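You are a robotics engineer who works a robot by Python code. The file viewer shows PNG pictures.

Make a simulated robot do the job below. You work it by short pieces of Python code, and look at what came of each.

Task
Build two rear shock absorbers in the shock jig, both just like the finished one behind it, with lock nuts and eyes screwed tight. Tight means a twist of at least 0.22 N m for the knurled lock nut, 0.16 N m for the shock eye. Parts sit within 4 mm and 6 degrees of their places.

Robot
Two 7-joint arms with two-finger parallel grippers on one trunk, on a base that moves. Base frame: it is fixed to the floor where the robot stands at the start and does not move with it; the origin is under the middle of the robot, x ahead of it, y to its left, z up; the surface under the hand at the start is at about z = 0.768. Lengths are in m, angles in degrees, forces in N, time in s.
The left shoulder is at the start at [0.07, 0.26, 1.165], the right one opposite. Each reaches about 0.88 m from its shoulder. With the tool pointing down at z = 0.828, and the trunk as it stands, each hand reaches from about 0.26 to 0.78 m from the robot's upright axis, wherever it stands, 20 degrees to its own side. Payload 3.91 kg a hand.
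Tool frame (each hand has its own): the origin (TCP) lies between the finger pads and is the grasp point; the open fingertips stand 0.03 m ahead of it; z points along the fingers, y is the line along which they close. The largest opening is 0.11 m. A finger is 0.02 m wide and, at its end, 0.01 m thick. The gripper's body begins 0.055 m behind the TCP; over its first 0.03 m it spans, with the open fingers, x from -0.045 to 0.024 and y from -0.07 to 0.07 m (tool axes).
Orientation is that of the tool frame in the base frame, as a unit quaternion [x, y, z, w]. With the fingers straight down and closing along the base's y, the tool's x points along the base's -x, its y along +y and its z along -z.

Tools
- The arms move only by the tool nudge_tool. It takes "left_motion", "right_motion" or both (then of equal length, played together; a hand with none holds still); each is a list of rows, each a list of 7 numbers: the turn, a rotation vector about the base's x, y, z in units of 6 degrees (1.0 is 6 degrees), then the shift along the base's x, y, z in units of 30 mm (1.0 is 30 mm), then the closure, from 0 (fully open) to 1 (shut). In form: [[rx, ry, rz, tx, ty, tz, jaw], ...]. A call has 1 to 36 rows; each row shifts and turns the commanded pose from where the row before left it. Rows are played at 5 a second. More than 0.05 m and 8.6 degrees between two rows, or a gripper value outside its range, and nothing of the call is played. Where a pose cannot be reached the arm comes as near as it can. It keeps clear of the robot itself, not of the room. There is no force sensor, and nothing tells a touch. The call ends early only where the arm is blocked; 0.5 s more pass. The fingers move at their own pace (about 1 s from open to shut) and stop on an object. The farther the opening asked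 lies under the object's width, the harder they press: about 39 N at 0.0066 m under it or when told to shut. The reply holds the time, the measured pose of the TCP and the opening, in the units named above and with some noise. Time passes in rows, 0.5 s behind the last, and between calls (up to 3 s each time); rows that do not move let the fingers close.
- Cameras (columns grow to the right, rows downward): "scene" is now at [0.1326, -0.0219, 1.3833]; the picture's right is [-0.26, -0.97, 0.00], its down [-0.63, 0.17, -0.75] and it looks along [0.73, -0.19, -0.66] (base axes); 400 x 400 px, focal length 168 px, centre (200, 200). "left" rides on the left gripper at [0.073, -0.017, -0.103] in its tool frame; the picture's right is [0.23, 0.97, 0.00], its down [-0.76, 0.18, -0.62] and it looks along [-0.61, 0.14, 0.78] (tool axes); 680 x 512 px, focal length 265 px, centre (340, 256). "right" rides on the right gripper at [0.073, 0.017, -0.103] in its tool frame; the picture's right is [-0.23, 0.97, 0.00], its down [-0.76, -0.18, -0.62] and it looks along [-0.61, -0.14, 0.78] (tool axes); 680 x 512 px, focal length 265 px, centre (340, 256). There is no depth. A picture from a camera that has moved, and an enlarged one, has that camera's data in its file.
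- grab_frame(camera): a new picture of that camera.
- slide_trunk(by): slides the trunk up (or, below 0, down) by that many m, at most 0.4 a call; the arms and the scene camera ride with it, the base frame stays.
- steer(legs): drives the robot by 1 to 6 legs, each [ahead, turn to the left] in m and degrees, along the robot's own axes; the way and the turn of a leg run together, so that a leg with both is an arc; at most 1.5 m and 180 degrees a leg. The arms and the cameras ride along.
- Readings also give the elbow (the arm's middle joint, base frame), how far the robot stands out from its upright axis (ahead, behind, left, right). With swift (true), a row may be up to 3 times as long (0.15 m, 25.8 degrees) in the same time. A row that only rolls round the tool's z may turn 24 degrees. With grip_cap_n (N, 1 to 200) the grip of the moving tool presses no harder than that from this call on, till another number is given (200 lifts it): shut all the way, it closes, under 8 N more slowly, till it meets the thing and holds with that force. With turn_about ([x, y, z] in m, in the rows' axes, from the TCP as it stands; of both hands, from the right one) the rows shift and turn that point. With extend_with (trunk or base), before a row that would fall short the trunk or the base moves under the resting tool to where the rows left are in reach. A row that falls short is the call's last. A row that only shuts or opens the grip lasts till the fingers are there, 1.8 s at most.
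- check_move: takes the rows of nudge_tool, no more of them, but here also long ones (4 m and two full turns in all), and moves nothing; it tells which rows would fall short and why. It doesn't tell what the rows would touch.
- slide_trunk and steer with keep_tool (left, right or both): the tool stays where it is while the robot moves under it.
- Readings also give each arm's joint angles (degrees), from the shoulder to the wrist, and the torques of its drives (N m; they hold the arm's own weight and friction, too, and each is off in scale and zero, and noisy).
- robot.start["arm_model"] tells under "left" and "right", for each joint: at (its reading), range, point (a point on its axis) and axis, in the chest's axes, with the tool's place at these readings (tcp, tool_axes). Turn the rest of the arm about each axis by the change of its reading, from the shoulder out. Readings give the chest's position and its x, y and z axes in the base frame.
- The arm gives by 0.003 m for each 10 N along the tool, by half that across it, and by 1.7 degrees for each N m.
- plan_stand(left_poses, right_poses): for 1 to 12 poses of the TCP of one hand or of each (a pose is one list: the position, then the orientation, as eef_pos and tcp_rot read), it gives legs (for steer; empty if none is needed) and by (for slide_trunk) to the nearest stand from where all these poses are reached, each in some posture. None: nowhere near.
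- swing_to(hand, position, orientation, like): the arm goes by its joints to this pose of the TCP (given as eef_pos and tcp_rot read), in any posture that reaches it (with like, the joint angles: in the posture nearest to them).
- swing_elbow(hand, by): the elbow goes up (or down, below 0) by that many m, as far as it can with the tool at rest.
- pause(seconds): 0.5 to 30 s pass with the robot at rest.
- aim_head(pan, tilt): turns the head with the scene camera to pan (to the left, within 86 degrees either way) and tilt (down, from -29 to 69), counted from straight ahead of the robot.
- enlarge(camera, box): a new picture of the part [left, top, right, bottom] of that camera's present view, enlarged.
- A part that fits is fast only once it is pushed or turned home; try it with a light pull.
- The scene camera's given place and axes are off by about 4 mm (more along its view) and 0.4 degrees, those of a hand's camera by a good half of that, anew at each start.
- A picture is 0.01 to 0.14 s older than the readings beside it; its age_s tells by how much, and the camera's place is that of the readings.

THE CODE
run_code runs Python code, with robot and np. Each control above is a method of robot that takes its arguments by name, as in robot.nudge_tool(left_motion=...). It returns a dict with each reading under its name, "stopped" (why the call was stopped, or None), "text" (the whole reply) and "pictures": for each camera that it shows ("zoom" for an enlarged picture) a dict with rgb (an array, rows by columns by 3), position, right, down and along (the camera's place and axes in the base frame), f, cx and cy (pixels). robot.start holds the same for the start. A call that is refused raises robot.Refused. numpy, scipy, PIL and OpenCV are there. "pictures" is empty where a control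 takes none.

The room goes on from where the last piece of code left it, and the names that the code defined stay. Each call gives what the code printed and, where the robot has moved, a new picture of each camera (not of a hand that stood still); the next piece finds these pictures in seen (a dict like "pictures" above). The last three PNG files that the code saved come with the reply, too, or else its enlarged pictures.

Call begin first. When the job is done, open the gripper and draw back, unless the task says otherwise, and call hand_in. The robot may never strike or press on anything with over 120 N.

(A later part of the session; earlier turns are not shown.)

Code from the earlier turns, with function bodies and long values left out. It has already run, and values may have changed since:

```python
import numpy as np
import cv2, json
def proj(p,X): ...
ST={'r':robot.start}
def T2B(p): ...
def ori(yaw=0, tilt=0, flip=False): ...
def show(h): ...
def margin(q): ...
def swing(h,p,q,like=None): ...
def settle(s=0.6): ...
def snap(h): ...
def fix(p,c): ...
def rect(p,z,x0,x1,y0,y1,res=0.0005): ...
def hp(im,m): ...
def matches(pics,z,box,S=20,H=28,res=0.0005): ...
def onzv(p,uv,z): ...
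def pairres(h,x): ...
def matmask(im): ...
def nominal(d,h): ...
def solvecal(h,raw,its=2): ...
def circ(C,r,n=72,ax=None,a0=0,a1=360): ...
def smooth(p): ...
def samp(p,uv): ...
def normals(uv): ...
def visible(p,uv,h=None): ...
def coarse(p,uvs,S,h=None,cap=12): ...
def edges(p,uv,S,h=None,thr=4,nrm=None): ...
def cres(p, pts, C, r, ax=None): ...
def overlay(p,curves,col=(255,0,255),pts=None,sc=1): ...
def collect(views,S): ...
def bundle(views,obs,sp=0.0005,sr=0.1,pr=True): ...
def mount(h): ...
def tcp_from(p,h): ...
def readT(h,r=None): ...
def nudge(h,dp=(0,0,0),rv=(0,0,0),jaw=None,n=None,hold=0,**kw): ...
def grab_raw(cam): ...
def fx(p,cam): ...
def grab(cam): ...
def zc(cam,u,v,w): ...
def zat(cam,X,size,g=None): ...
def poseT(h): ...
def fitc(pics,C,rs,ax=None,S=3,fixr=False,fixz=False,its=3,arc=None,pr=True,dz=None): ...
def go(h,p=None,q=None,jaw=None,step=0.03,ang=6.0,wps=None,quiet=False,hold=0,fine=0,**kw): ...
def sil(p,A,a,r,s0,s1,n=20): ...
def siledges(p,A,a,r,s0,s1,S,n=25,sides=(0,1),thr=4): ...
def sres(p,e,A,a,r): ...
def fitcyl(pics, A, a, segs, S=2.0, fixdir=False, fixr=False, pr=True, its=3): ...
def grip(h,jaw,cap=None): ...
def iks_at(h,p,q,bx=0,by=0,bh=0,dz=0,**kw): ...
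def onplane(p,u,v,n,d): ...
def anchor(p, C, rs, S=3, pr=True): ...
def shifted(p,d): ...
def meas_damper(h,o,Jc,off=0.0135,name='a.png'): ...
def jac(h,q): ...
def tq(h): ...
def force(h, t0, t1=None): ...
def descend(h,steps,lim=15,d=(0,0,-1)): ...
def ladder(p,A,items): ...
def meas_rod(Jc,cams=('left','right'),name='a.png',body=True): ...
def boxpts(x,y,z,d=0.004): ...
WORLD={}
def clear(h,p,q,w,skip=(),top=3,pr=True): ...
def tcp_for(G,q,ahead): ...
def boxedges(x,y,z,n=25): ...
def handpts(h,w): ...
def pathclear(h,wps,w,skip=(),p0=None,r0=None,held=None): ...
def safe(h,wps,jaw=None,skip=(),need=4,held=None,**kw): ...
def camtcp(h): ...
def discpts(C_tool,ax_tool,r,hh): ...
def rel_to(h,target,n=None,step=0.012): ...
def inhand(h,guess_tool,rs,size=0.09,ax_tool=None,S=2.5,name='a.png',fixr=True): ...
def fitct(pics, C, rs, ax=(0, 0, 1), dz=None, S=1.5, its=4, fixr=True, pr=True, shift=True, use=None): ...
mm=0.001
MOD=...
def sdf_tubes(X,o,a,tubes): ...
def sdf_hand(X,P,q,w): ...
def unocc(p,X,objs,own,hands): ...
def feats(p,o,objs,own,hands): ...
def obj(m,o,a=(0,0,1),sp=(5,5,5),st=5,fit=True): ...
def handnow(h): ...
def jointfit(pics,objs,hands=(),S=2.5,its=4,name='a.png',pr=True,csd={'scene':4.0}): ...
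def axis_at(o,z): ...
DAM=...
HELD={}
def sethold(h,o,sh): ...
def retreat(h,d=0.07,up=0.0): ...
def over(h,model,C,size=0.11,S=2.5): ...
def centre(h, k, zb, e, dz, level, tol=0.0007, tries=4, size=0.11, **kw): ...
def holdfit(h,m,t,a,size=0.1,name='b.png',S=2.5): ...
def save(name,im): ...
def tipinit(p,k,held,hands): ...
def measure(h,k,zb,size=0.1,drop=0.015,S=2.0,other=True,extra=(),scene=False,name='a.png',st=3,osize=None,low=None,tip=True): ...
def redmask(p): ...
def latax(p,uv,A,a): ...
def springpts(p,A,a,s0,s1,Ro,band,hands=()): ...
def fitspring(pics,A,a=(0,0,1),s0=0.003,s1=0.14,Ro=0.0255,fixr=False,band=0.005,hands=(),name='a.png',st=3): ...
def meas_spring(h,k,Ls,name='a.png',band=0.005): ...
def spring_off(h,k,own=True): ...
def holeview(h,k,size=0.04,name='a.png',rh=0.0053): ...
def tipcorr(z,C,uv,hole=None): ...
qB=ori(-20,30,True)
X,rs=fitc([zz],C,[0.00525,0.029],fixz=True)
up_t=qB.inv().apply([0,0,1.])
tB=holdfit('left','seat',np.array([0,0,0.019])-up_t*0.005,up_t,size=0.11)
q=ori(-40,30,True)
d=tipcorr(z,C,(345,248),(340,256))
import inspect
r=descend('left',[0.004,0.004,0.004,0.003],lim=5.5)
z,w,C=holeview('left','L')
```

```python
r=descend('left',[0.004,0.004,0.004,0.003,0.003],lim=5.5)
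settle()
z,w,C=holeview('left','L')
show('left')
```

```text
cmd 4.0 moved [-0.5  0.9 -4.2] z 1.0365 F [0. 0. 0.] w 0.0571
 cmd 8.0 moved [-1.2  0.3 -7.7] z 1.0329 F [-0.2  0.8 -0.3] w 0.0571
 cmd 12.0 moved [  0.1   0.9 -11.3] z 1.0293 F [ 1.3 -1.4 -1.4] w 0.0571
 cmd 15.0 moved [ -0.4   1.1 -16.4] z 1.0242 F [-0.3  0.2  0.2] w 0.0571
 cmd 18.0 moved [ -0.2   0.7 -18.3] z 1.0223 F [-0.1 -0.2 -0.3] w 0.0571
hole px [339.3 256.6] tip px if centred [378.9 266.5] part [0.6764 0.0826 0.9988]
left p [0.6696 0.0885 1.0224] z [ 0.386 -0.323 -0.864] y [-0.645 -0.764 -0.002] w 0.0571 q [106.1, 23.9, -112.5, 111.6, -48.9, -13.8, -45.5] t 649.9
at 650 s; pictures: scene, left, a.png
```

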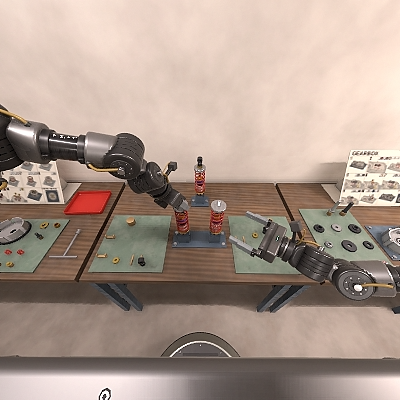

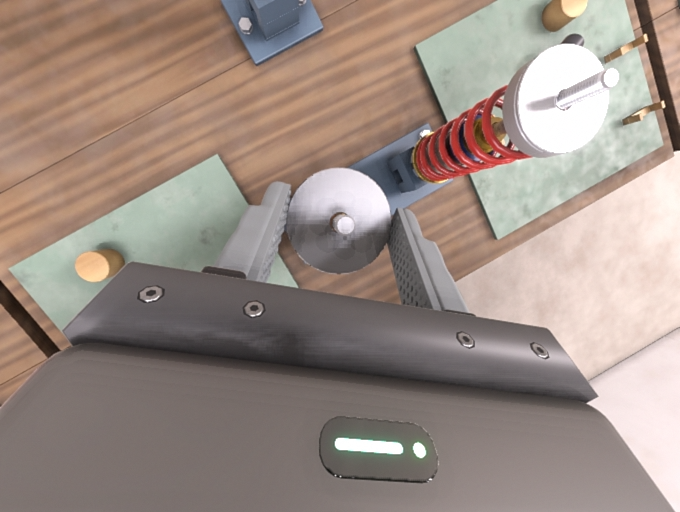

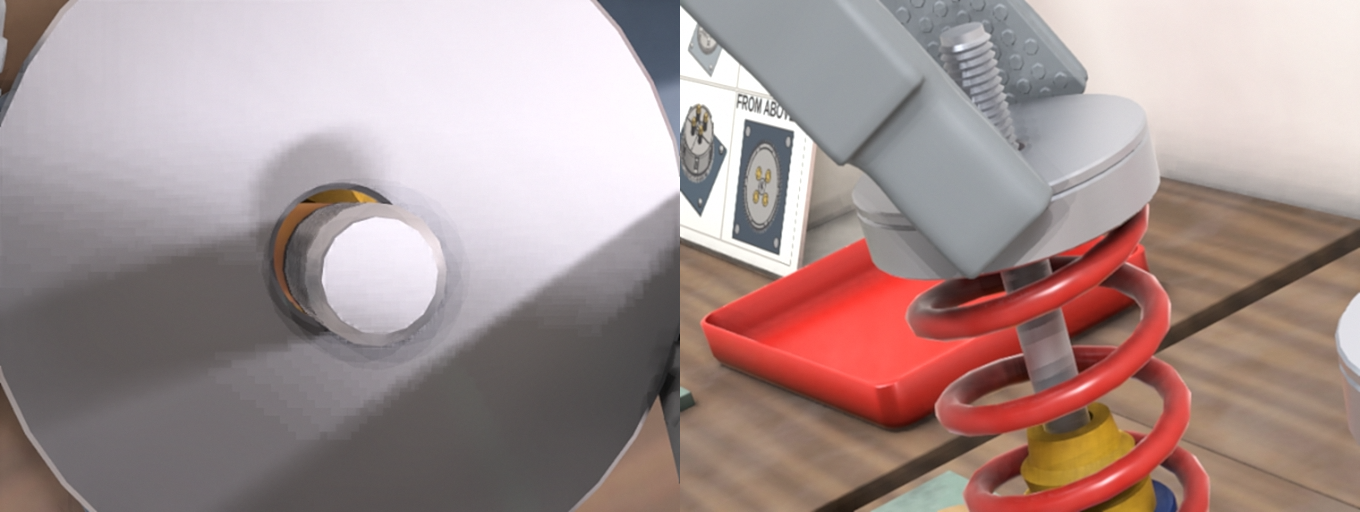

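```python
r=descend('left',[0.001,0.002],lim=5.5)
settle()
show('left')
grip('left',0.32); retreat('left',0.08)
settle()
WORLD['damL']
```

```text
cmd 1.0 moved [ 0.3 -0.5 -0.5] z 1.0219 F [0. 0. 0.] w 0.0571
 cmd 3.0 moved [ 0.2 -1.  -0.7] z 1.0217 F [-0.6  1.4 -2.1] w 0.0571
left p [0.67   0.0875 1.0223] z [ 0.386 -0.326 -0.863] y [-0.645 -0.764 -0.   ] w 0.0571 q [105.8, 24.0, -112.5, 111.7, -48.7, -14.0, -45.6] t 651.5
  width 0.0751
at 655 s; pictures: scene, left
```

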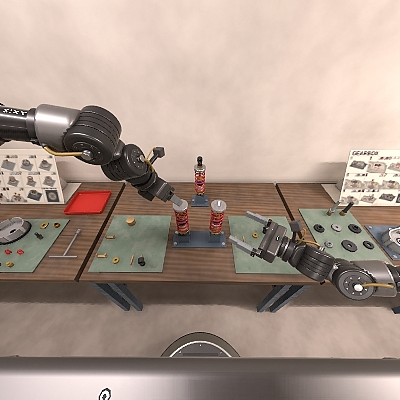

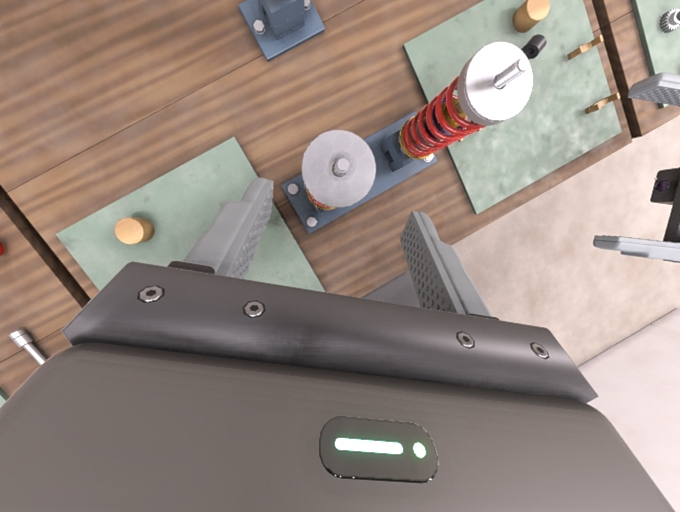

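```python
print(WORLD['damL'],WORLD['damR'])
print(MOD['seat']); print(MOD['dams']); print(DAM)
print({k:v for k,v in WORLD.items()})
a=zat('right',[0.675,0.083,0.99],0.12); b=zat('left',[0.675,0.083,0.99],0.12)
save([a,b]) if False else None
```

```text
[(np.float64(0.675), np.float64(0.0818), 0.016, 0.921), (np.float64(0.675), np.float64(0.0818), 0.005, 1.023), (0.675, 0.082, 0.0235, 0.85), (0.675, 0.082, 0.028, 0.854), (0.675, 0.082, 0.0195, 0.896), (0.675, 0.082, 0.019, 0.925), (0.675, 0.082, 0.014, 0.947), (0.675, 0.083, 0.026, 1.0)] [(np.float64(0.675), np.float64(-0.0582), 0.016, 0.921), (np.float64(0.675), np.float64(-0.0582), 0.005, 1.023), (0.675, -0.058, 0.0235, 0.85), (0.675, -0.058, 0.028, 0.854), (0.675, -0.058, 0.0195, 0.896), (0.675, -0.058, 0.019, 0.925), (0.675, -0.058, 0.014, 0.947), (0.675, -0.06, 0.026, 1.0), (0.675, -0.061, 0.0292, 1.001)]
{'tubes': [(5.25, 29.1, -2.3, 0), (26.4, 29.1, -12, -2.3)], 'circ': [(5.3, -0.5), (29.1, -0.5), (29.1, -2.3), (29.1, -12)], 'sil': []}
{'tubes': [(0, 4.9, 0, 101), (20.5, 25.8, -68, 78), (0, 18.6, -68, 25)], 'circ': [(3.9, 101.5)], 'sil': [(4.7, 80, 99)]}
{'R': {'m': 'dams', 'o': array([ 0.6752, -0.0604,  0.9212]), 'a': array([ 0.    , -0.018 ,  0.9998]), 'sp': array([0.0015, 0.0015, 0.0005]), 'st': np.float64(0.008726646259971648), 'fit': True}, 'L': {'m': 'dams', 'o': array([0.6757, 0.0825, 0.9212]), 'a': array([0.008 , 0.008 , 0.9999]), 'sp': array([0.0015, 0.0015, 0.0005]), 'st': np.float64(0.008726646259971648), 'fit': True}}
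{'nutR': [(np.float64(0.6916387541644297), np.float64(-0.25411609888454334), 0.0125, np.float64(0.7765408458824832))], 'nutL': [(np.float64(0.5614097939640859), np.float64(0.364601556762312), 0.0125, np.float64(0.7765408458824832))], 'eyeR': [(0.761, -0.269, 0.0135, 0.815)], 'eyeL': [(0.55, 0.248, 0.0135, 0.815)], 'jigR': [(np.float64(0.675), np.float64(-0.0582), 0.034, 0.822)], 'damR': [(np.float64(0.675), np.float64(-0.0582), 0.016, 0.921), (np.float64(0.675), np.float64(-0.0582), 0.005, 1.023), (0.675, -0.058, 0.0235, 0.85), (0.675, -0.058, 0.028, 0.854), (0.675, -0.058, 0.0195, 0.896), (0.675, -0.058, 0.019, 0.925), (0.675, -0.058, 0.014, 0.947), (0.675, -0.06, 0.026, 1.0), (0.675, -0.061, 0.0292, 1.001)], 'jigL': [(np.float64(0.675), np.float64(0.0818), 0.034, 0.822)], 'damL': [(np.float64(0.675), np.float64(0.0818), 0.016, 0.921), (np.float64(0.675), np.float64(0.0818), 0.005, 1.023), (0.675, 0.082, 0.0235, 0.85), (0.675, 0.082, 0.028, 0.854), (0.675, 0.082, 0.0195, 0.896), (0.675, 0.082, 0.019, 0.925), (0.675, 0.082, 0.014, 0.947), (0.675, 0.083, 0.026, 1.0)], 'ref': [(0.9266, 0.011, 0.03, 1.06)], 'cradles': [(0.583, -0.428, 0.006, 0.792), (0.583, -0.38799999999999996, 0.006, 0.792), (0.583, 0.412, 0.006, 0.792), (0.583, 0.452, 0.006, 0.792), (0.678, -0.428, 0.006, 0.792), (0.678, -0.38799999999999996, 0.006, 0.792), (0.678, 0.412, 0.006, 0.792), (0.678, 0.452, 0.006, 0.792)], 'sticks': [(np.float64(0.645), -0.163, 0.003, 0.776), (np.float64(0.645), -0.199, 0.003, 0.776), (np.float64(0.65), -0.163, 0.003, 0.776), (np.float64(0.65), -0.199, 0.003, 0.776), (np.float64(0.655), -0.163, 0.003, 0.776), (np.float64(0.655), -0.199, 0.003, 0.776), (np.float64(0.66), -0.163, 0.003, 0.776), (np.float64(0.66), -0.199, 0.003, 0.776), (np.float64(0.665), -0.163, 0.003, 0.776),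 (np.float64(0.665), -0.199, 0.003, 0.776), (np.float64(0.67), -0.163, 0.003, 0.776), (np.float64(0.67), -0.199, 0.003, 0.776), (np.float64(0.675), -0.163, 0.003, 0.776), (np.float64(0.675), -0.199, 0.003, 0.776), (np.float64(0.68), -0.163, 0.003, 0.776), (np.float64(0.68), -0.199, 0.003, 0.776), (np.float64(0.685), -0.163, 0.003, 0.776), (np.float64(0.685), -0.199, 0.003, 0.776), (np.float64(0.6900000000000001), -0.163, 0.003, 0.776), (np.float64(0.6900000000000001), -0.199, 0.003, 0.776), (np.float64(0.542), 0.261, 0.003, 0.776), (np.float64(0.542), 0.297, 0.003, 0.776), (np.float64(0.547), 0.261, 0.003, 0.776), (np.float64(0.547), 0.297, 0.003, 0.776), (np.float64(0.552), 0.261, 0.003, 0.776), (np.float64(0.552), 0.297, 0.003, 0.776), (np.float64(0.557), 0.261, 0.003, 0.776), (np.float64(0.557), 0.297, 0.003, 0.776), (np.float64(0.562), 0.261, 0.003, 0.776), (np.float64(0.562), 0.297, 0.003, 0.776), (np.float64(0.5670000000000001), 0.261, 0.003, 0.776), (np.float64(0.5670000000000001), 0.297, 0.003, 0.776), (np.float64(0.5720000000000001), 0.261, 0.003, 0.776), (np.float64(0.5720000000000001), 0.297, 0.003, 0.776), (np.float64(0.5770000000000001), 0.261, 0.003, 0.776), (np.float64(0.5770000000000001), 0.297, 0.003, 0.776), (np.float64(0.5820000000000001), 0.261, 0.003, 0.776), (np.float64(0.5820000000000001), 0.297, 0.003, 0.776), (np.float64(0.5870000000000001), 0.261, 0.003, 0.776), (np.float64(0.5870000000000001), 0.297, 0.003, 0.776)], 'pegs': [(0.761, -0.3345, 0.02, 0.8), (0.762, 0.357, 0.02, 0.8)]}
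at 655 s; pictures: 2108_zoom.png, 2110_zoom.png
```

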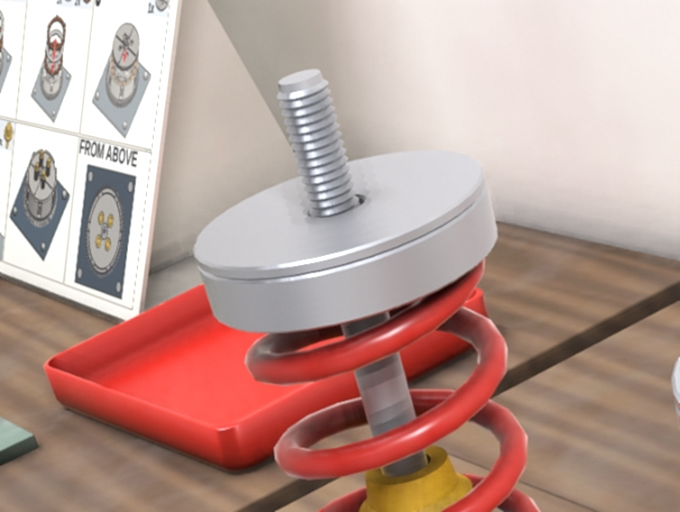

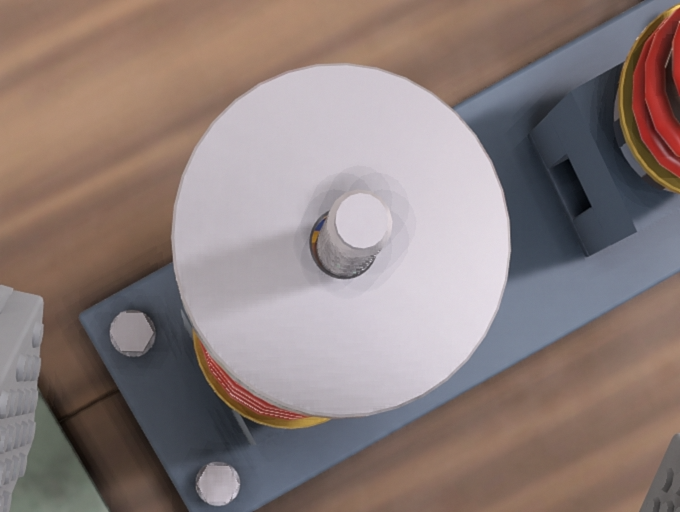

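```python
WORLD['damL'].append((.675,.083,.0292,1.001))
S=obj('seat',[0.6762,0.0825,0.9995],sp=(3,3,4),st=4)
res=jointfit([a,b],[S,DAM['L']])
print(S,DAM['L'])
t1=zat('right',[0.676,0.083,1.011],0.035)
save('t.png',t1['rgb'])
```

```text
seat [0.6764 0.0831 0.999 ] tilt [-0.2  0.1]
   dams [0.676  0.0829 0.9208] tilt [0.  0.2]
   cam shifts {'left': [0.2, 0.3, 1.2], 'right': [-0.3, -0.4, -0.1]} rms 0.3 360
{'m': 'seat', 'o': array([0.6762, 0.0825, 0.9995]), 'a': array([0., 0., 1.]), 'sp': array([0.003, 0.003, 0.004]), 'st': np.float64(0.06981317007977318), 'fit': True} {'m': 'dams', 'o': array([0.6757, 0.0825, 0.9212]), 'a': array([0.008 , 0.008 , 0.9999]), 'sp': array([0.0015, 0.0015, 0.0005]), 'st': np.float64(0.008726646259971648), 'fit': True}
at 655 s; pictures: a.png, t.png
```

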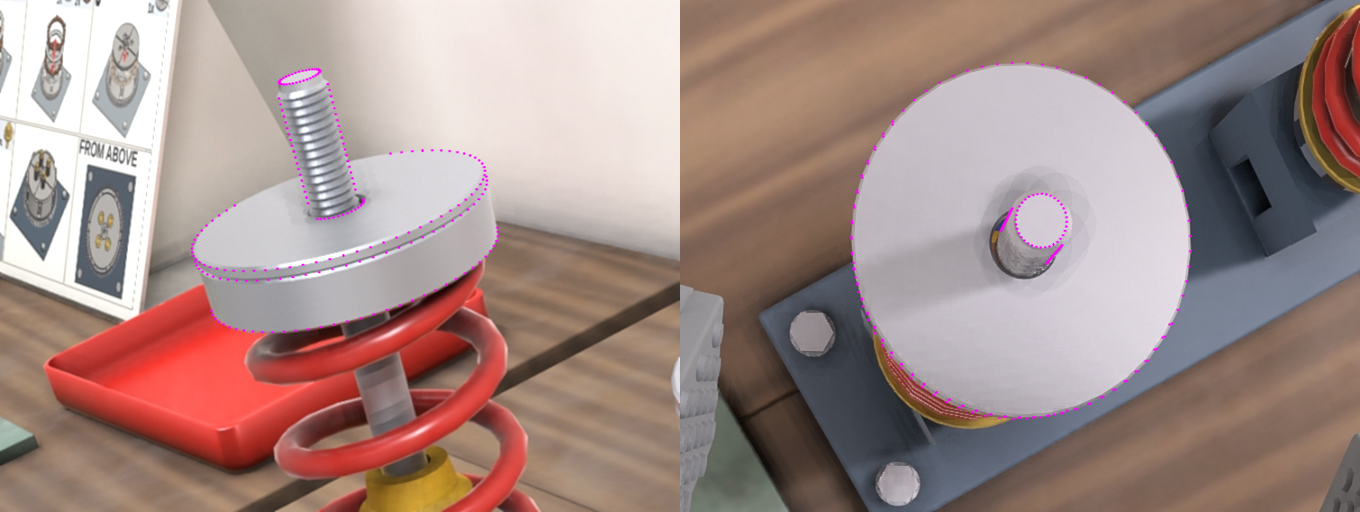

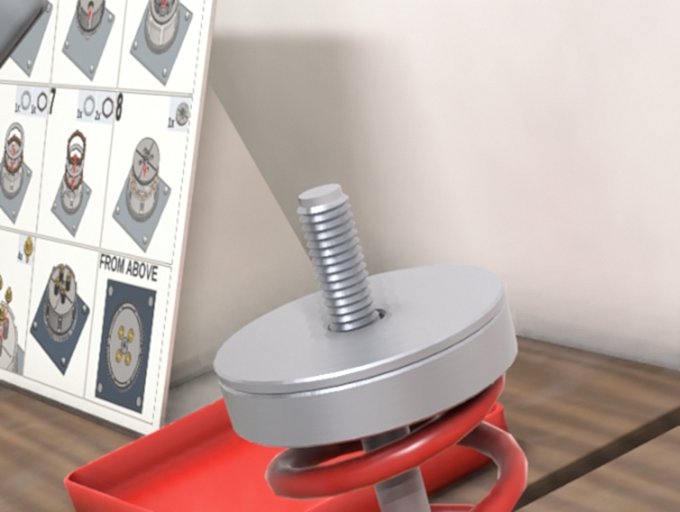

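```python
DAM['L']['o'][:2]=res[0][1]['o'][:2];DAM['L']['a']=res[0][1]['a']
show('left')
q=ori(0,0,True)
p0,_=poseT('left')
safe('left',[(p0+[-0.02,0.06,0.02],None),([0.5614,0.3646,1.0],q),([0.5614,0.3646,0.84],q)],jaw=0.55)
settle()
n1=zat('left',[0.5614,0.3646,0.772],0.07)
save('a.png',n1['rgb'])
```

```text
left p [0.6384 0.1138 1.0877] z [ 0.384 -0.324 -0.865] y [-0.645 -0.764 -0.   ] w 0.0751 q [115.4, 29.0, -110.2, 120.7, -53.1, -8.3, -39.2] t 654.6
  clear [(21.2, 'fing', 'cradles'), (35.6, 'fing', 'nutL'), (45.2, 'fing', 'sticks')]
  err mm [ 0.6  0.2 -0.8] deg [0.16 0.4  0.1 ]
left p [0.562  0.3648 0.8392] z [-0.007  0.003 -1.   ] y [ 0.002 -1.    -0.003] w 0.0493 q [92.0, 47.6, -124.9, 107.3, -57.8, -7.9, -33.3] t 658.7
at 659 s; pictures: scene, left, a.png
```

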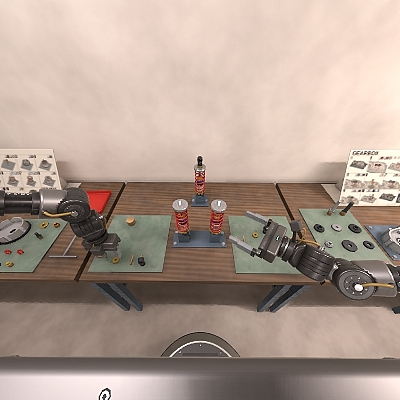

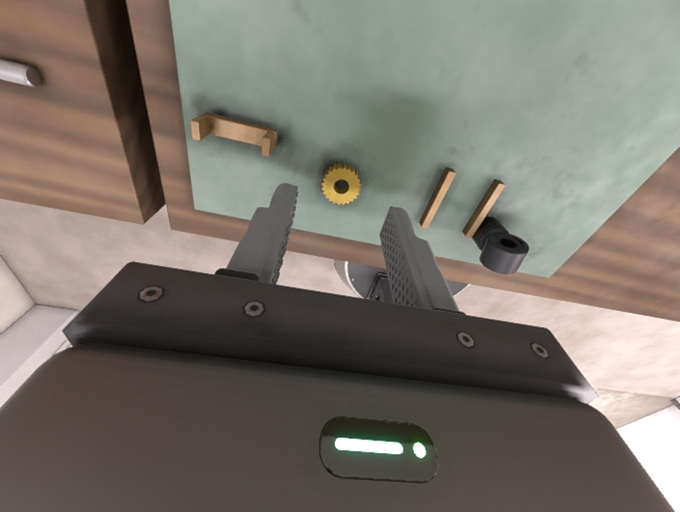

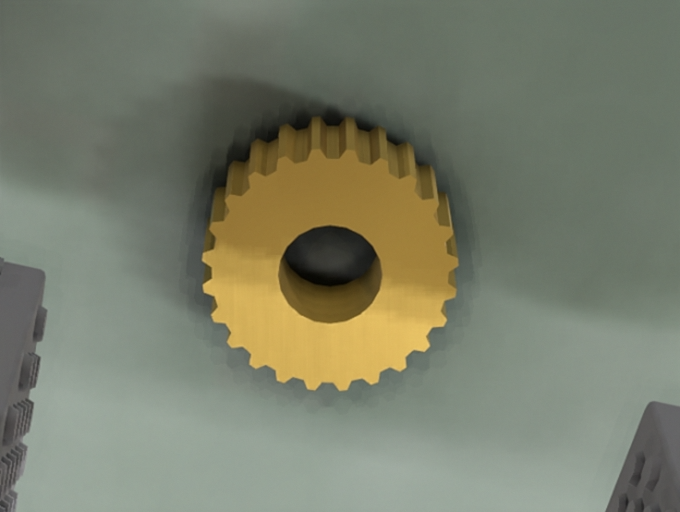

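```python
safe('left',[([0.5314,0.3646,0.825],q)]); settle()
n2=zat('left',[0.5614,0.3646,0.772],0.07)
safe('left',[([0.5614,0.3646,0.815],q)],skip=('nutL',)); settle()
n3=zat('left',[0.5614,0.3646,0.772],0.07)
C,rs=fitc([n1,n2,n3],[0.5614,0.3646,0.776],[0.005])
ims=[overlay(p,[circ(C,rs[0]),circ(C,0.012),circ(C-[0,0,0.009],rs[0]),circ(C-[0,0,0.009],0.012)]) for p in (n2,n3)]
save('a.png',np.hstack(ims))
```

```text
clear [(25.6, 'fing', 'cradles'), (26.7, 'fing', 'nutL'), (35.5, 'fing', 'sticks')]
  err mm [-0.2  0.6 -1.2] deg [ 0.14 -0.37  0.15]
left p [0.5312 0.3652 0.8238] z [ 0.006  0.002 -1.   ] y [ 0.003 -1.    -0.002] w 0.0493 q [89.5, 49.9, -125.4, 112.2, -56.3, -13.5, -31.8] t 660.0
  clear [(11.2, 'fing', 'cradles'), (31.3, 'fing', 'sticks'), (64.2, 'body', 'eyeL')]
  err mm [-1.2 -0.   0.6] deg [-0.43  0.3   0.11]
left p [0.5602 0.3646 0.8156] z [-0.005 -0.008 -1.   ] y [ 0.002 -1.     0.008] w 0.0493 q [88.1, 47.1, -124.3, 104.6, -55.3, -9.4, -35.4] t 661.5
fit [0.5648 0.3664 0.7852] [9.86] n 218 med 2.13
at 662 s; pictures: scene, left, a.png
```

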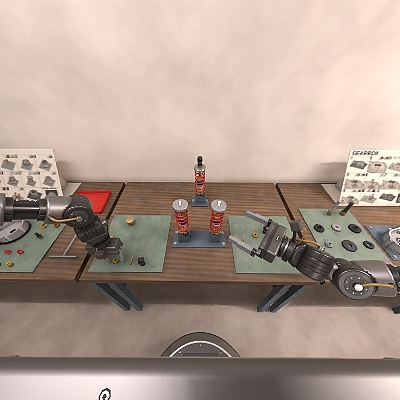

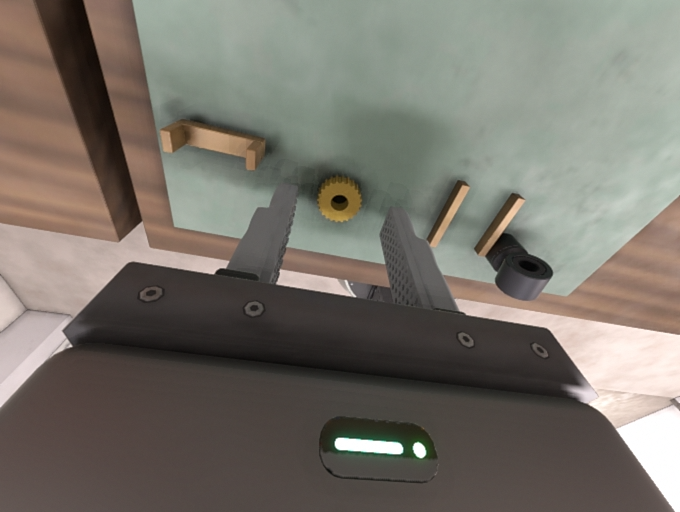

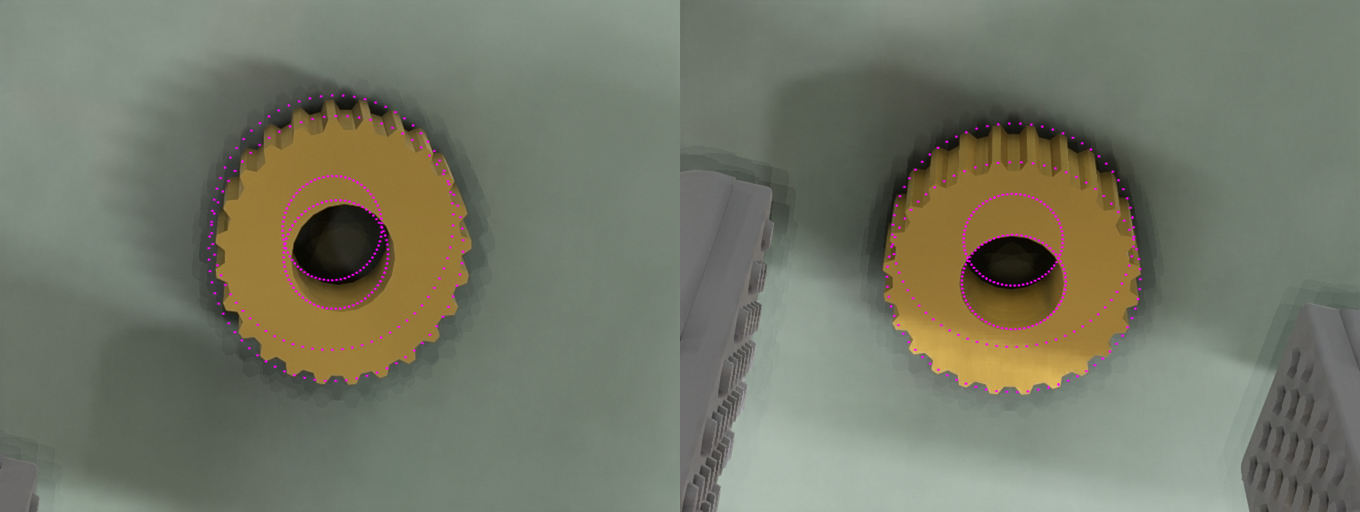

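```python
for p in (n1,n2,n3):
    C,rs=fitc([p],[0.5612,0.3648,0.777],[0.0052],fixz=True)
# bottom of the hole
for H_ in (0.008,0.009,0.010,0.011):
    X=circ(C-[0,0,H_],rs[0]); print(H_,proj(n3,X)[:,1].max().round(1))
im=overlay(n3,[circ(C,rs[0]),circ(C,0.013),circ(C-[0,0,0.0095],rs[0]),circ(C-[0,0,0.0095],0.013)])
save('a.png',cv2.resize(im[80:430,170:500],None,fx=2.5,fy=2.5))
print(camtcp('left')[0])
```

```text
fit [0.5615 0.3656 0.777 ] [10.39] n 74 med 0.14
fit [0.5625 0.3647 0.777 ] [10.3] n 74 med 0.16
fit [0.5605 0.3655 0.777 ] [10.44] n 74 med 0.12
0.008 293.5
0.009 289.1
0.01 284.7
0.011 280.4
[0.5598 0.3647 0.8156]
at 662 s; pictures: a.png
```

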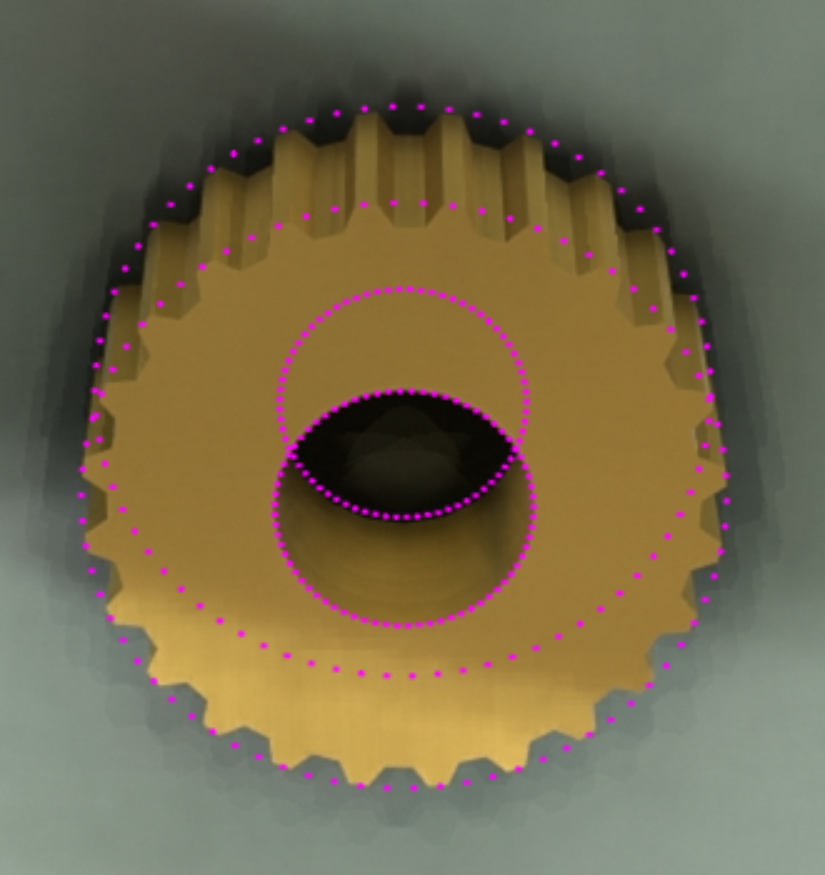

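```python
MOD['nut']={'tubes':[(5.2,12.5,-9,0)],'circ':[(5.2,0),(5.2,-9)],'sil':[]}
def nutpos(h,C0,ztop=0.7765,name='a.png'):
    p=zat(h,C0,0.07);C,rs=fitc([p],[C0[0],C0[1],ztop],[0.0052],fixz=True,pr=False)
    P,q=camtcp(h);t=q.inv().apply(C-P)
    print('  nut',C,'d',round(rs[0]*2000,2),'in tool mm',(t*1000).round(2),'TCP',P)
    if name: save(name,overlay(p,[circ(C,rs[0]),circ(C,0.013)]))
    return C,t,P,q
grip('left',0.64,cap=15)
nudge('left',[0.0005,0.0008,-0.010],rv=(0.4,-0.3,0),n=3); settle()
C,t,P,q_=nutpos('left',[0.5605,0.3655,0.7765]);show('left')
```

```text
width 0.0415
  nut [0.562  0.3647 0.7765] d 10.44 in tool mm [ 0.09 -0.32 28.97] TCP [0.5617 0.3643 0.8055]
left p [0.5616 0.3641 0.8052] z [ 0.005  0.003 -1.   ] y [ 0.002 -1.    -0.003] w 0.0403 q [86.7, 46.6, -124.4, 103.9, -54.4, -10.8, -35.7] t 664.4
at 664 s; pictures: scene, left, a.png
```

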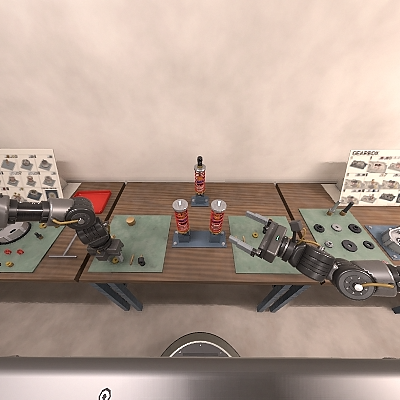

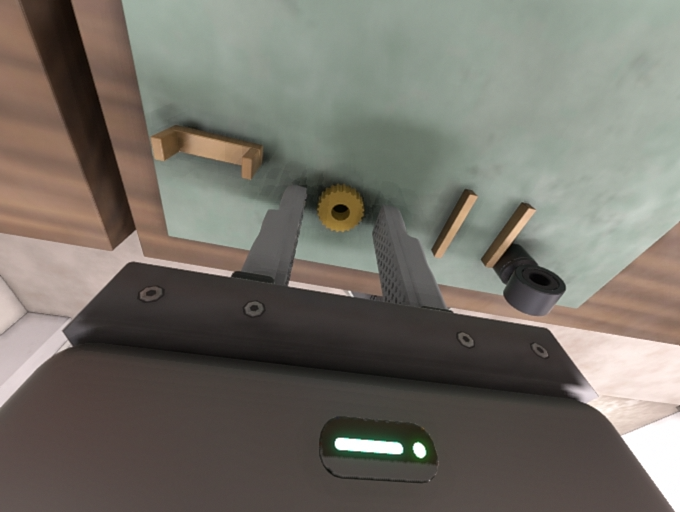

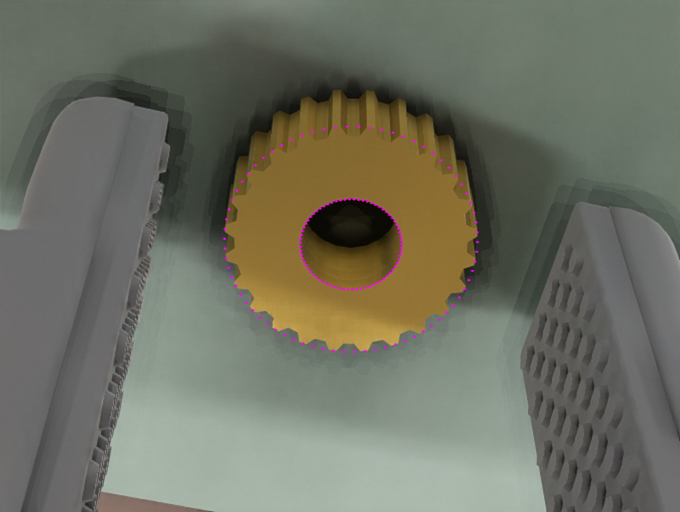

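```python
nudge('left',[0.0,0.0003,-0.0062],rv=(-0.15,0.25,0),n=2); settle()
C,t,P,q_=nutpos('left',C,name=None);show('left')
grip('left',1.0,cap=20); settle()
C,t,P,q_=nutpos('left',C,name=None)
nudge('left',[0,0,0.03],n=3); settle()
show('left')
holdfit('left','nut',t,[0,0,-1],size=0.07)
print(HELD['left'])
```

```text
nut [0.5619 0.3641 0.7765] d 10.31 in tool mm [ 1.76  0.2  21.71] TCP [0.5601 0.3642 0.7982]
left p [0.5605 0.364  0.7985] z [ 0.004  0.001 -1.   ] y [ 0.002 -1.    -0.001] w 0.0403 q [85.9, 46.5, -124.5, 103.2, -53.8, -11.1, -36.2] t 665.9
  width 0.0247
  nut [0.5613 0.3656 0.7765] d 10.39 in tool mm [ 0.76  0.1  22.4 ] TCP [0.5606 0.3656 0.7989]
left p [0.5613 0.3652 0.8291] z [-0.002  0.002 -1.   ] y [ 0.    -1.    -0.002] w 0.0246 q [89.5, 47.8, -123.4, 106.2, -57.6, -9.2, -34.5] t 669.4
   nut [0.5628 0.3657 0.8076] tilt [ 0.4 -0.2]
   cam shifts {'left': [-0.0, -0.0, -0.1]} rms 0.09 52
   in hand mm [ 1.17 -0.   21.73]
{'m': 'nut', 't': array([ 0.0012, -0.    ,  0.0217]), 'a': array([ 0.0039,  0.001 , -1.    ])}
at 669 s; pictures: scene, left, b.png
```

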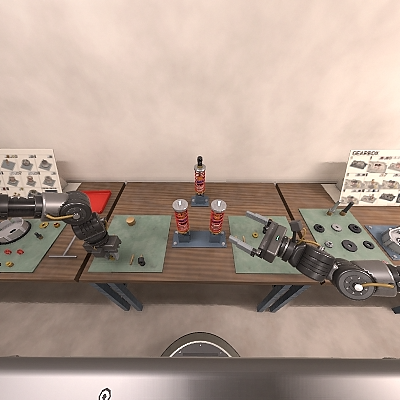

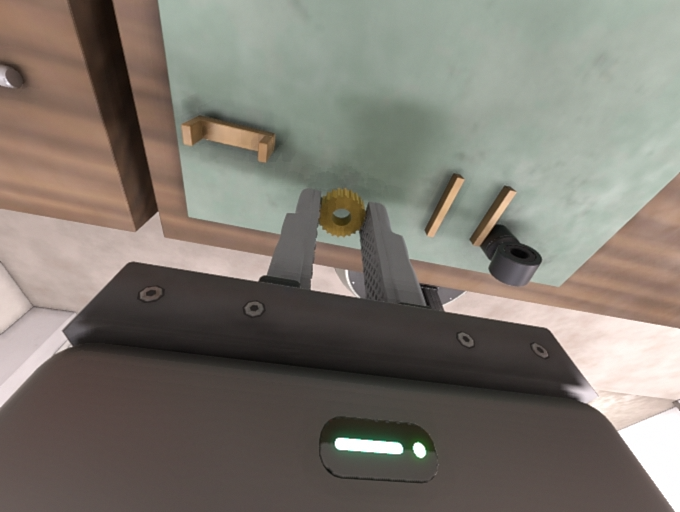

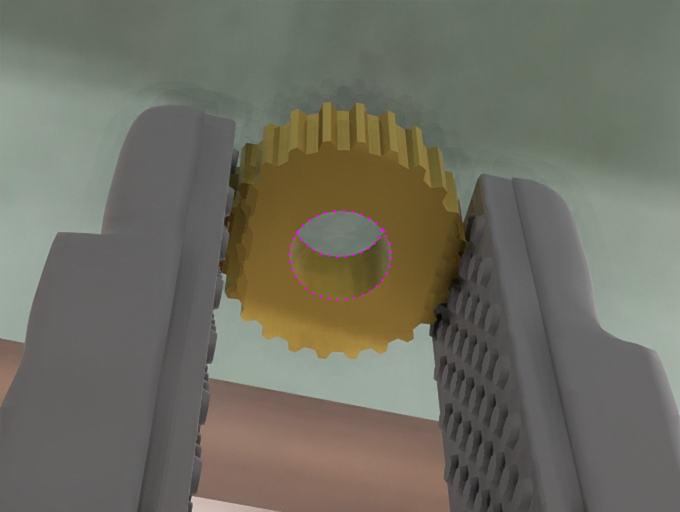

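```python
del WORLD['nutL']
q=ori(0,0,True)
safe('left',[([0.5614,0.3646,1.0],q),([0.60,0.25,1.09],q),([0.675,0.083,1.09],q),([0.675,0.083,1.064],q)],skip=('damL',)); settle()
SEAT={'L':obj('seat',[0.6764,0.0831,0.999],sp=(1.5,1.5,0.4),st=1),'R':obj('seat',[0.6752,-0.0615,0.999],sp=(1.5,1.5,0.4),st=1)}
def mnut(h,k,zb=-9,size=0.1,osize=0.1,S=2.0,name='a.png'):
    o='left' if h=='right' else 'right';H=HELD[h];P,q=camtcp(h);C=P+q.apply(H['t']);a=q.apply(H['a'])
    T=axis_at(DAM[k],1.0227)
    pics=[zat(h,T-[0,0,0.008],size),zat(o,T-[0,0,0.002],osize)]
    os_,sh=jointfit(pics,[DAM[k],obj(H['m'],C,a,st=1.0,sp=(2,2,2)),SEAT[k]],hands=[handnow(h)],S=S,name=name)
    DAM[k]['o'][:2]=os_[0]['o'][:2];DAM[k]['a']=os_[0]['a'];SEAT[k]['o'][:2]=os_[2]['o'][:2]
    B=os_[1]['o']+os_[1]['a']*zb*mm;e=B-axis_at(os_[0],B[2]);dz=B[2]-os_[0]['o'][2]-0.1015
    print('   lower end off axis mm',(e[:2]*1000).round(2),'above tip %.1f'%(dz*1000),'above seat %.1f'%((B[2]-os_[2]['o'][2])*1000),'tilt vs rod',np.degrees(os_[1]['a']-os_[0]['a'])[:2].round(1),'off seat',((B-os_[2]['o'])[:2]*1000).round(2))
    return e,dz,os_,sh,pics
e,dz,os_,sh,pics=mnut('left','L')
```

```text
clear [(31.0, 'fing', 'cradles'), (57.8, 'fing', 'sticks'), (131.5, 'body', 'mat')]
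  err mm [-0.8 -0.  -1.4] deg [ 0.04 -0.01  0.03]
left p [0.6742 0.083  1.0626] z [ 0.     0.001 -1.   ] y [ 0.001 -1.    -0.001] w 0.0246 q [113.8, 5.7, -115.4, 84.6, -69.4, 25.7, -12.1] t 674.4
   dams [0.6757 0.0828 0.9209] tilt [-0.   0.2]
   nut [0.6759 0.0831 1.0415] tilt [ 0.5 -0. ]
   seat [0.6763 0.0833 0.9989] tilt [-0.1  0.1]
   cam shifts {'left': [0.7, 0.4, 1.2], 'right': [-0.6, -0.5, -0.1]} rms 0.29 358
   lower end off axis mm [0.12 0.07] above tip 10.1 above seat 33.6 tilt vs rod [ 0.5 -0.2] off seat [-0.5  -0.18]
at 675 s; pictures: scene, left, a.png
```

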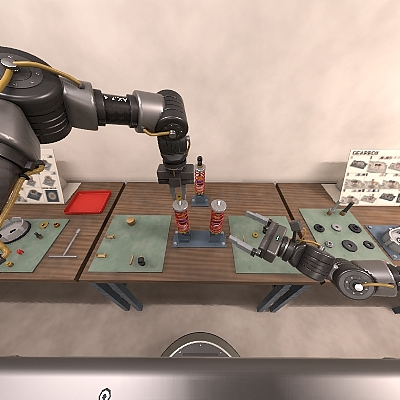

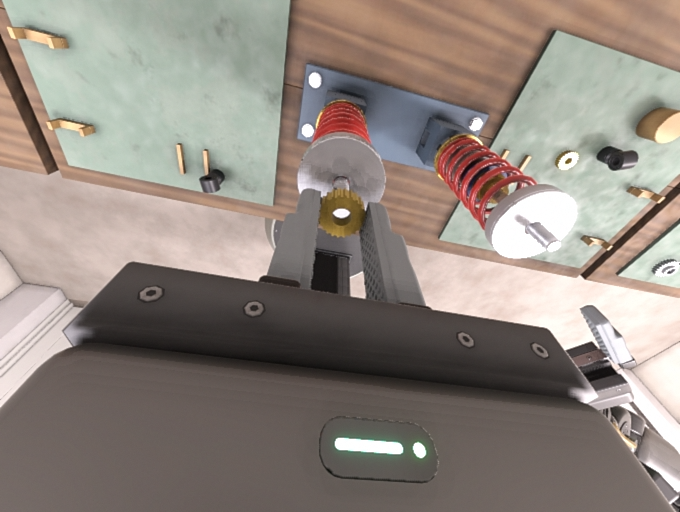

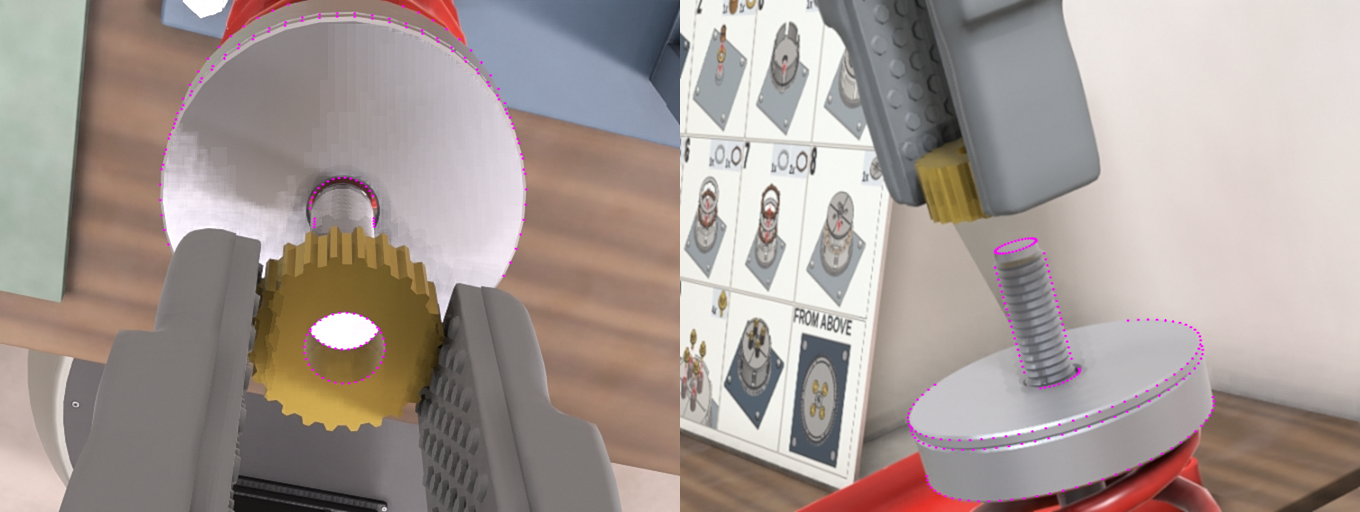

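```python
import time
t_=time.time()
def jq(h): return np.array(ST['r'][h+'_joint angles'])
def roll(h,deg,dz=0,about=None,per=8.0,dxy=(0,0),**kw):
    n=max(1,int(np.ceil(abs(deg)/per)))
    if about is not None: kw['turn_about']=[float(x) for x in T2B(np.array(about,float))]
    return nudge(h,[dxy[0],dxy[1],dz],(0,0,deg),n=n,**kw)
def nutoff(h):
    P,q=poseT(h);return q.apply(HELD[h]['t'])*[1,1,0]
r=roll('left',60,about=nutoff('left'));show('left');print(r['text'])
print(time.time()-t_)
```

```text
left p [0.6748 0.0817 1.0627] z [-0.001  0.    -1.   ] y [ 0.865 -0.501 -0.001] w 0.0246 q [112.6, 5.9, -113.7, 83.9, -71.3, 24.6, 46.8] t 677.1
time_s: 677.1
left_eef_pos: [0.6723, -0.1082, 1.0623]
left_tcp_rot: [0.927, 0.374, 0.001, -0.001]
left_grip_width: 0.0246
left_joint angles: [112.6, 5.9, -113.7, 83.9, -71.3, 24.6, 46.8]
left_joint torques: [24.78, 1.17, 6.48, -4.18, 0.01, 0.16, -0.02]
left_elbow: [0.5907, 0.1176, 1.3786]
right_eef_pos: [0.492, -0.2887, 1.0198]
right_tcp_rot: [0.679, 0.239, 0.655, -0.232]
right_grip_width: 0.11
right_joint angles: [60.3, 59.8, -111.9, 132.4, 34.4, -8.5, -132.2]
right_joint torques: [12.12, 4.81, 5.95, 5.79, 1.79, 0.7, -0.08]
right_elbow: [0.1945, -0.6479, 1.1282]
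left joints allow a turn about the tool's z of: [230.0, -130.0]
trunk travel left (down, up): [-0.754, 0.186]
robot x, y, heading: [0.1063, -0.0302, -15.5]
stands out: [0.623, 0.284, 0.344, 0.645]
chest position: [0.1084, -0.031, 1.245]
chest axes: [[0.9631, -0.269, -0.0001], [0.269, 0.9631, 0.0002], [0.0, -0.0002, 1.0]]
head pan, tilt: [0.0, 45.1]
4.971056699752808
at 677 s; pictures: scene, left
```

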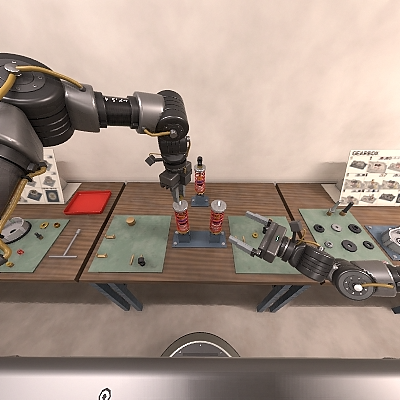

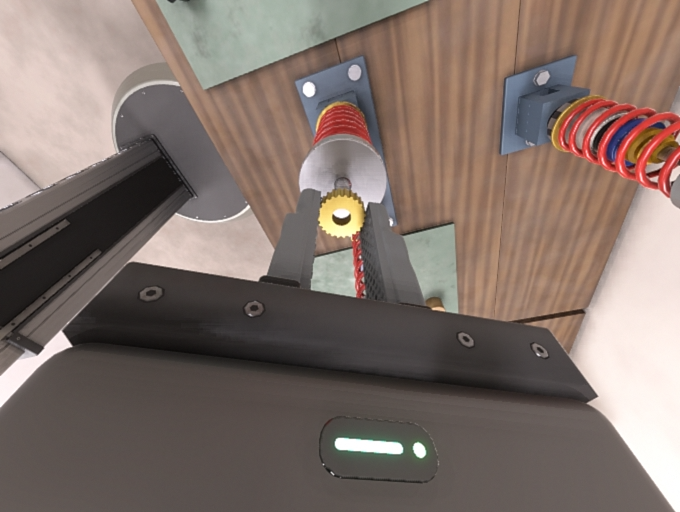

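```python
r=roll('left',108,about=nutoff('left'));settle();show('left')
e,dz,os_,sh,pics=mnut('left','L')
```

```text
left p [0.6772 0.083  1.0632] z [-0.002  0.004 -1.   ] y [0.214 0.977 0.004] w 0.0246 q [112.8, 5.6, -114.5, 83.1, -71.0, 25.3, 154.1] t 681.1
   dams [0.6764 0.083  0.921 ] tilt [-0.1  0.2]
   nut [0.676  0.084  1.0415] tilt [-0.2 -0.1]
   seat [0.677  0.0836 0.999 ] tilt [-0.1  0.1]
   cam shifts {'left': [-0.4, 0.2, 0.3], 'right': [-0.0, -0.4, 0.1]} rms 0.27 341
   lower end off axis mm [-0.29  0.55] above tip 10.0 above seat 33.5 tilt vs rod [-0.1 -0.4] off seat [-1.05  0.43]
at 681 s; pictures: scene, left, a.png
```

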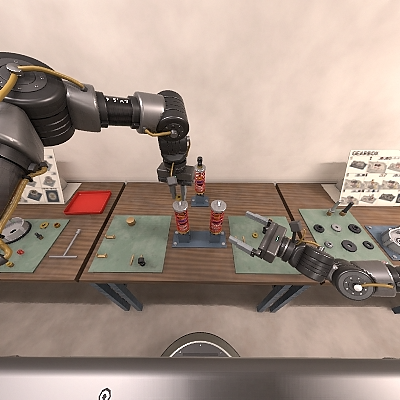

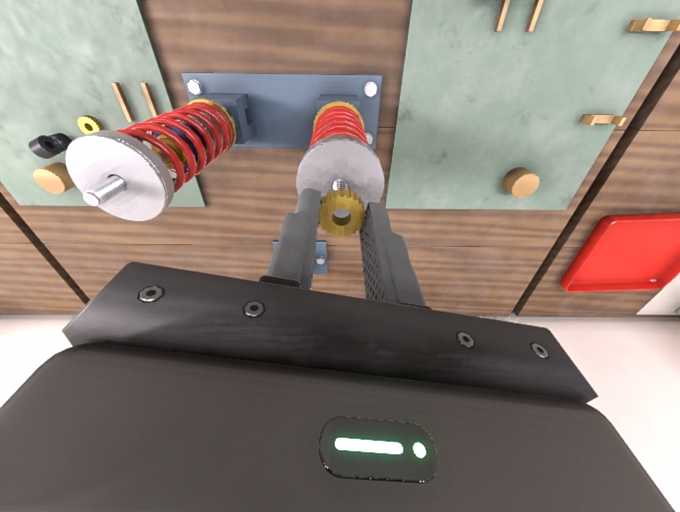

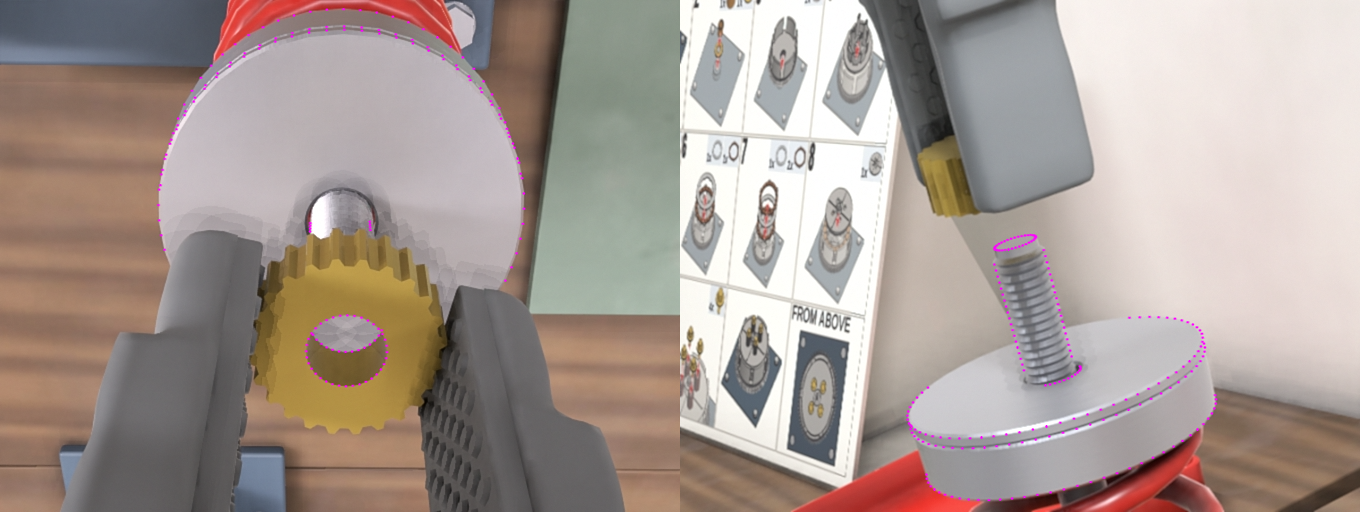

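```python
nudge('left',[0.0004,-0.0006,-0.008],rv=(-0.2,0,0),n=3);settle();show('left')
e,dz,os_,sh,pics=mnut('left','L')
```

```text
left p [0.6772 0.0819 1.0544] z [-0.003  0.004 -1.   ] y [0.215 0.977 0.004] w 0.0246 q [111.9, 5.5, -114.6, 83.2, -70.6, 24.3, 154.3] t 682.8
   dams [0.6764 0.083  0.9214] tilt [-0.   0.2]
   nut [0.6762 0.083  1.0323] tilt [-0.1 -0.1]
   seat [0.6772 0.0832 0.9989] tilt [-0.1  0. ]
   cam shifts {'left': [-0.4, 0.6, 0.2], 'right': [0.3, -0.6, -0.1]} rms 0.27 313
   lower end off axis mm [-0.2  -0.35] above tip 0.4 above seat 24.4 tilt vs rod [-0.  -0.3] off seat [-0.97 -0.14]
at 683 s; pictures: scene, left, a.png
```

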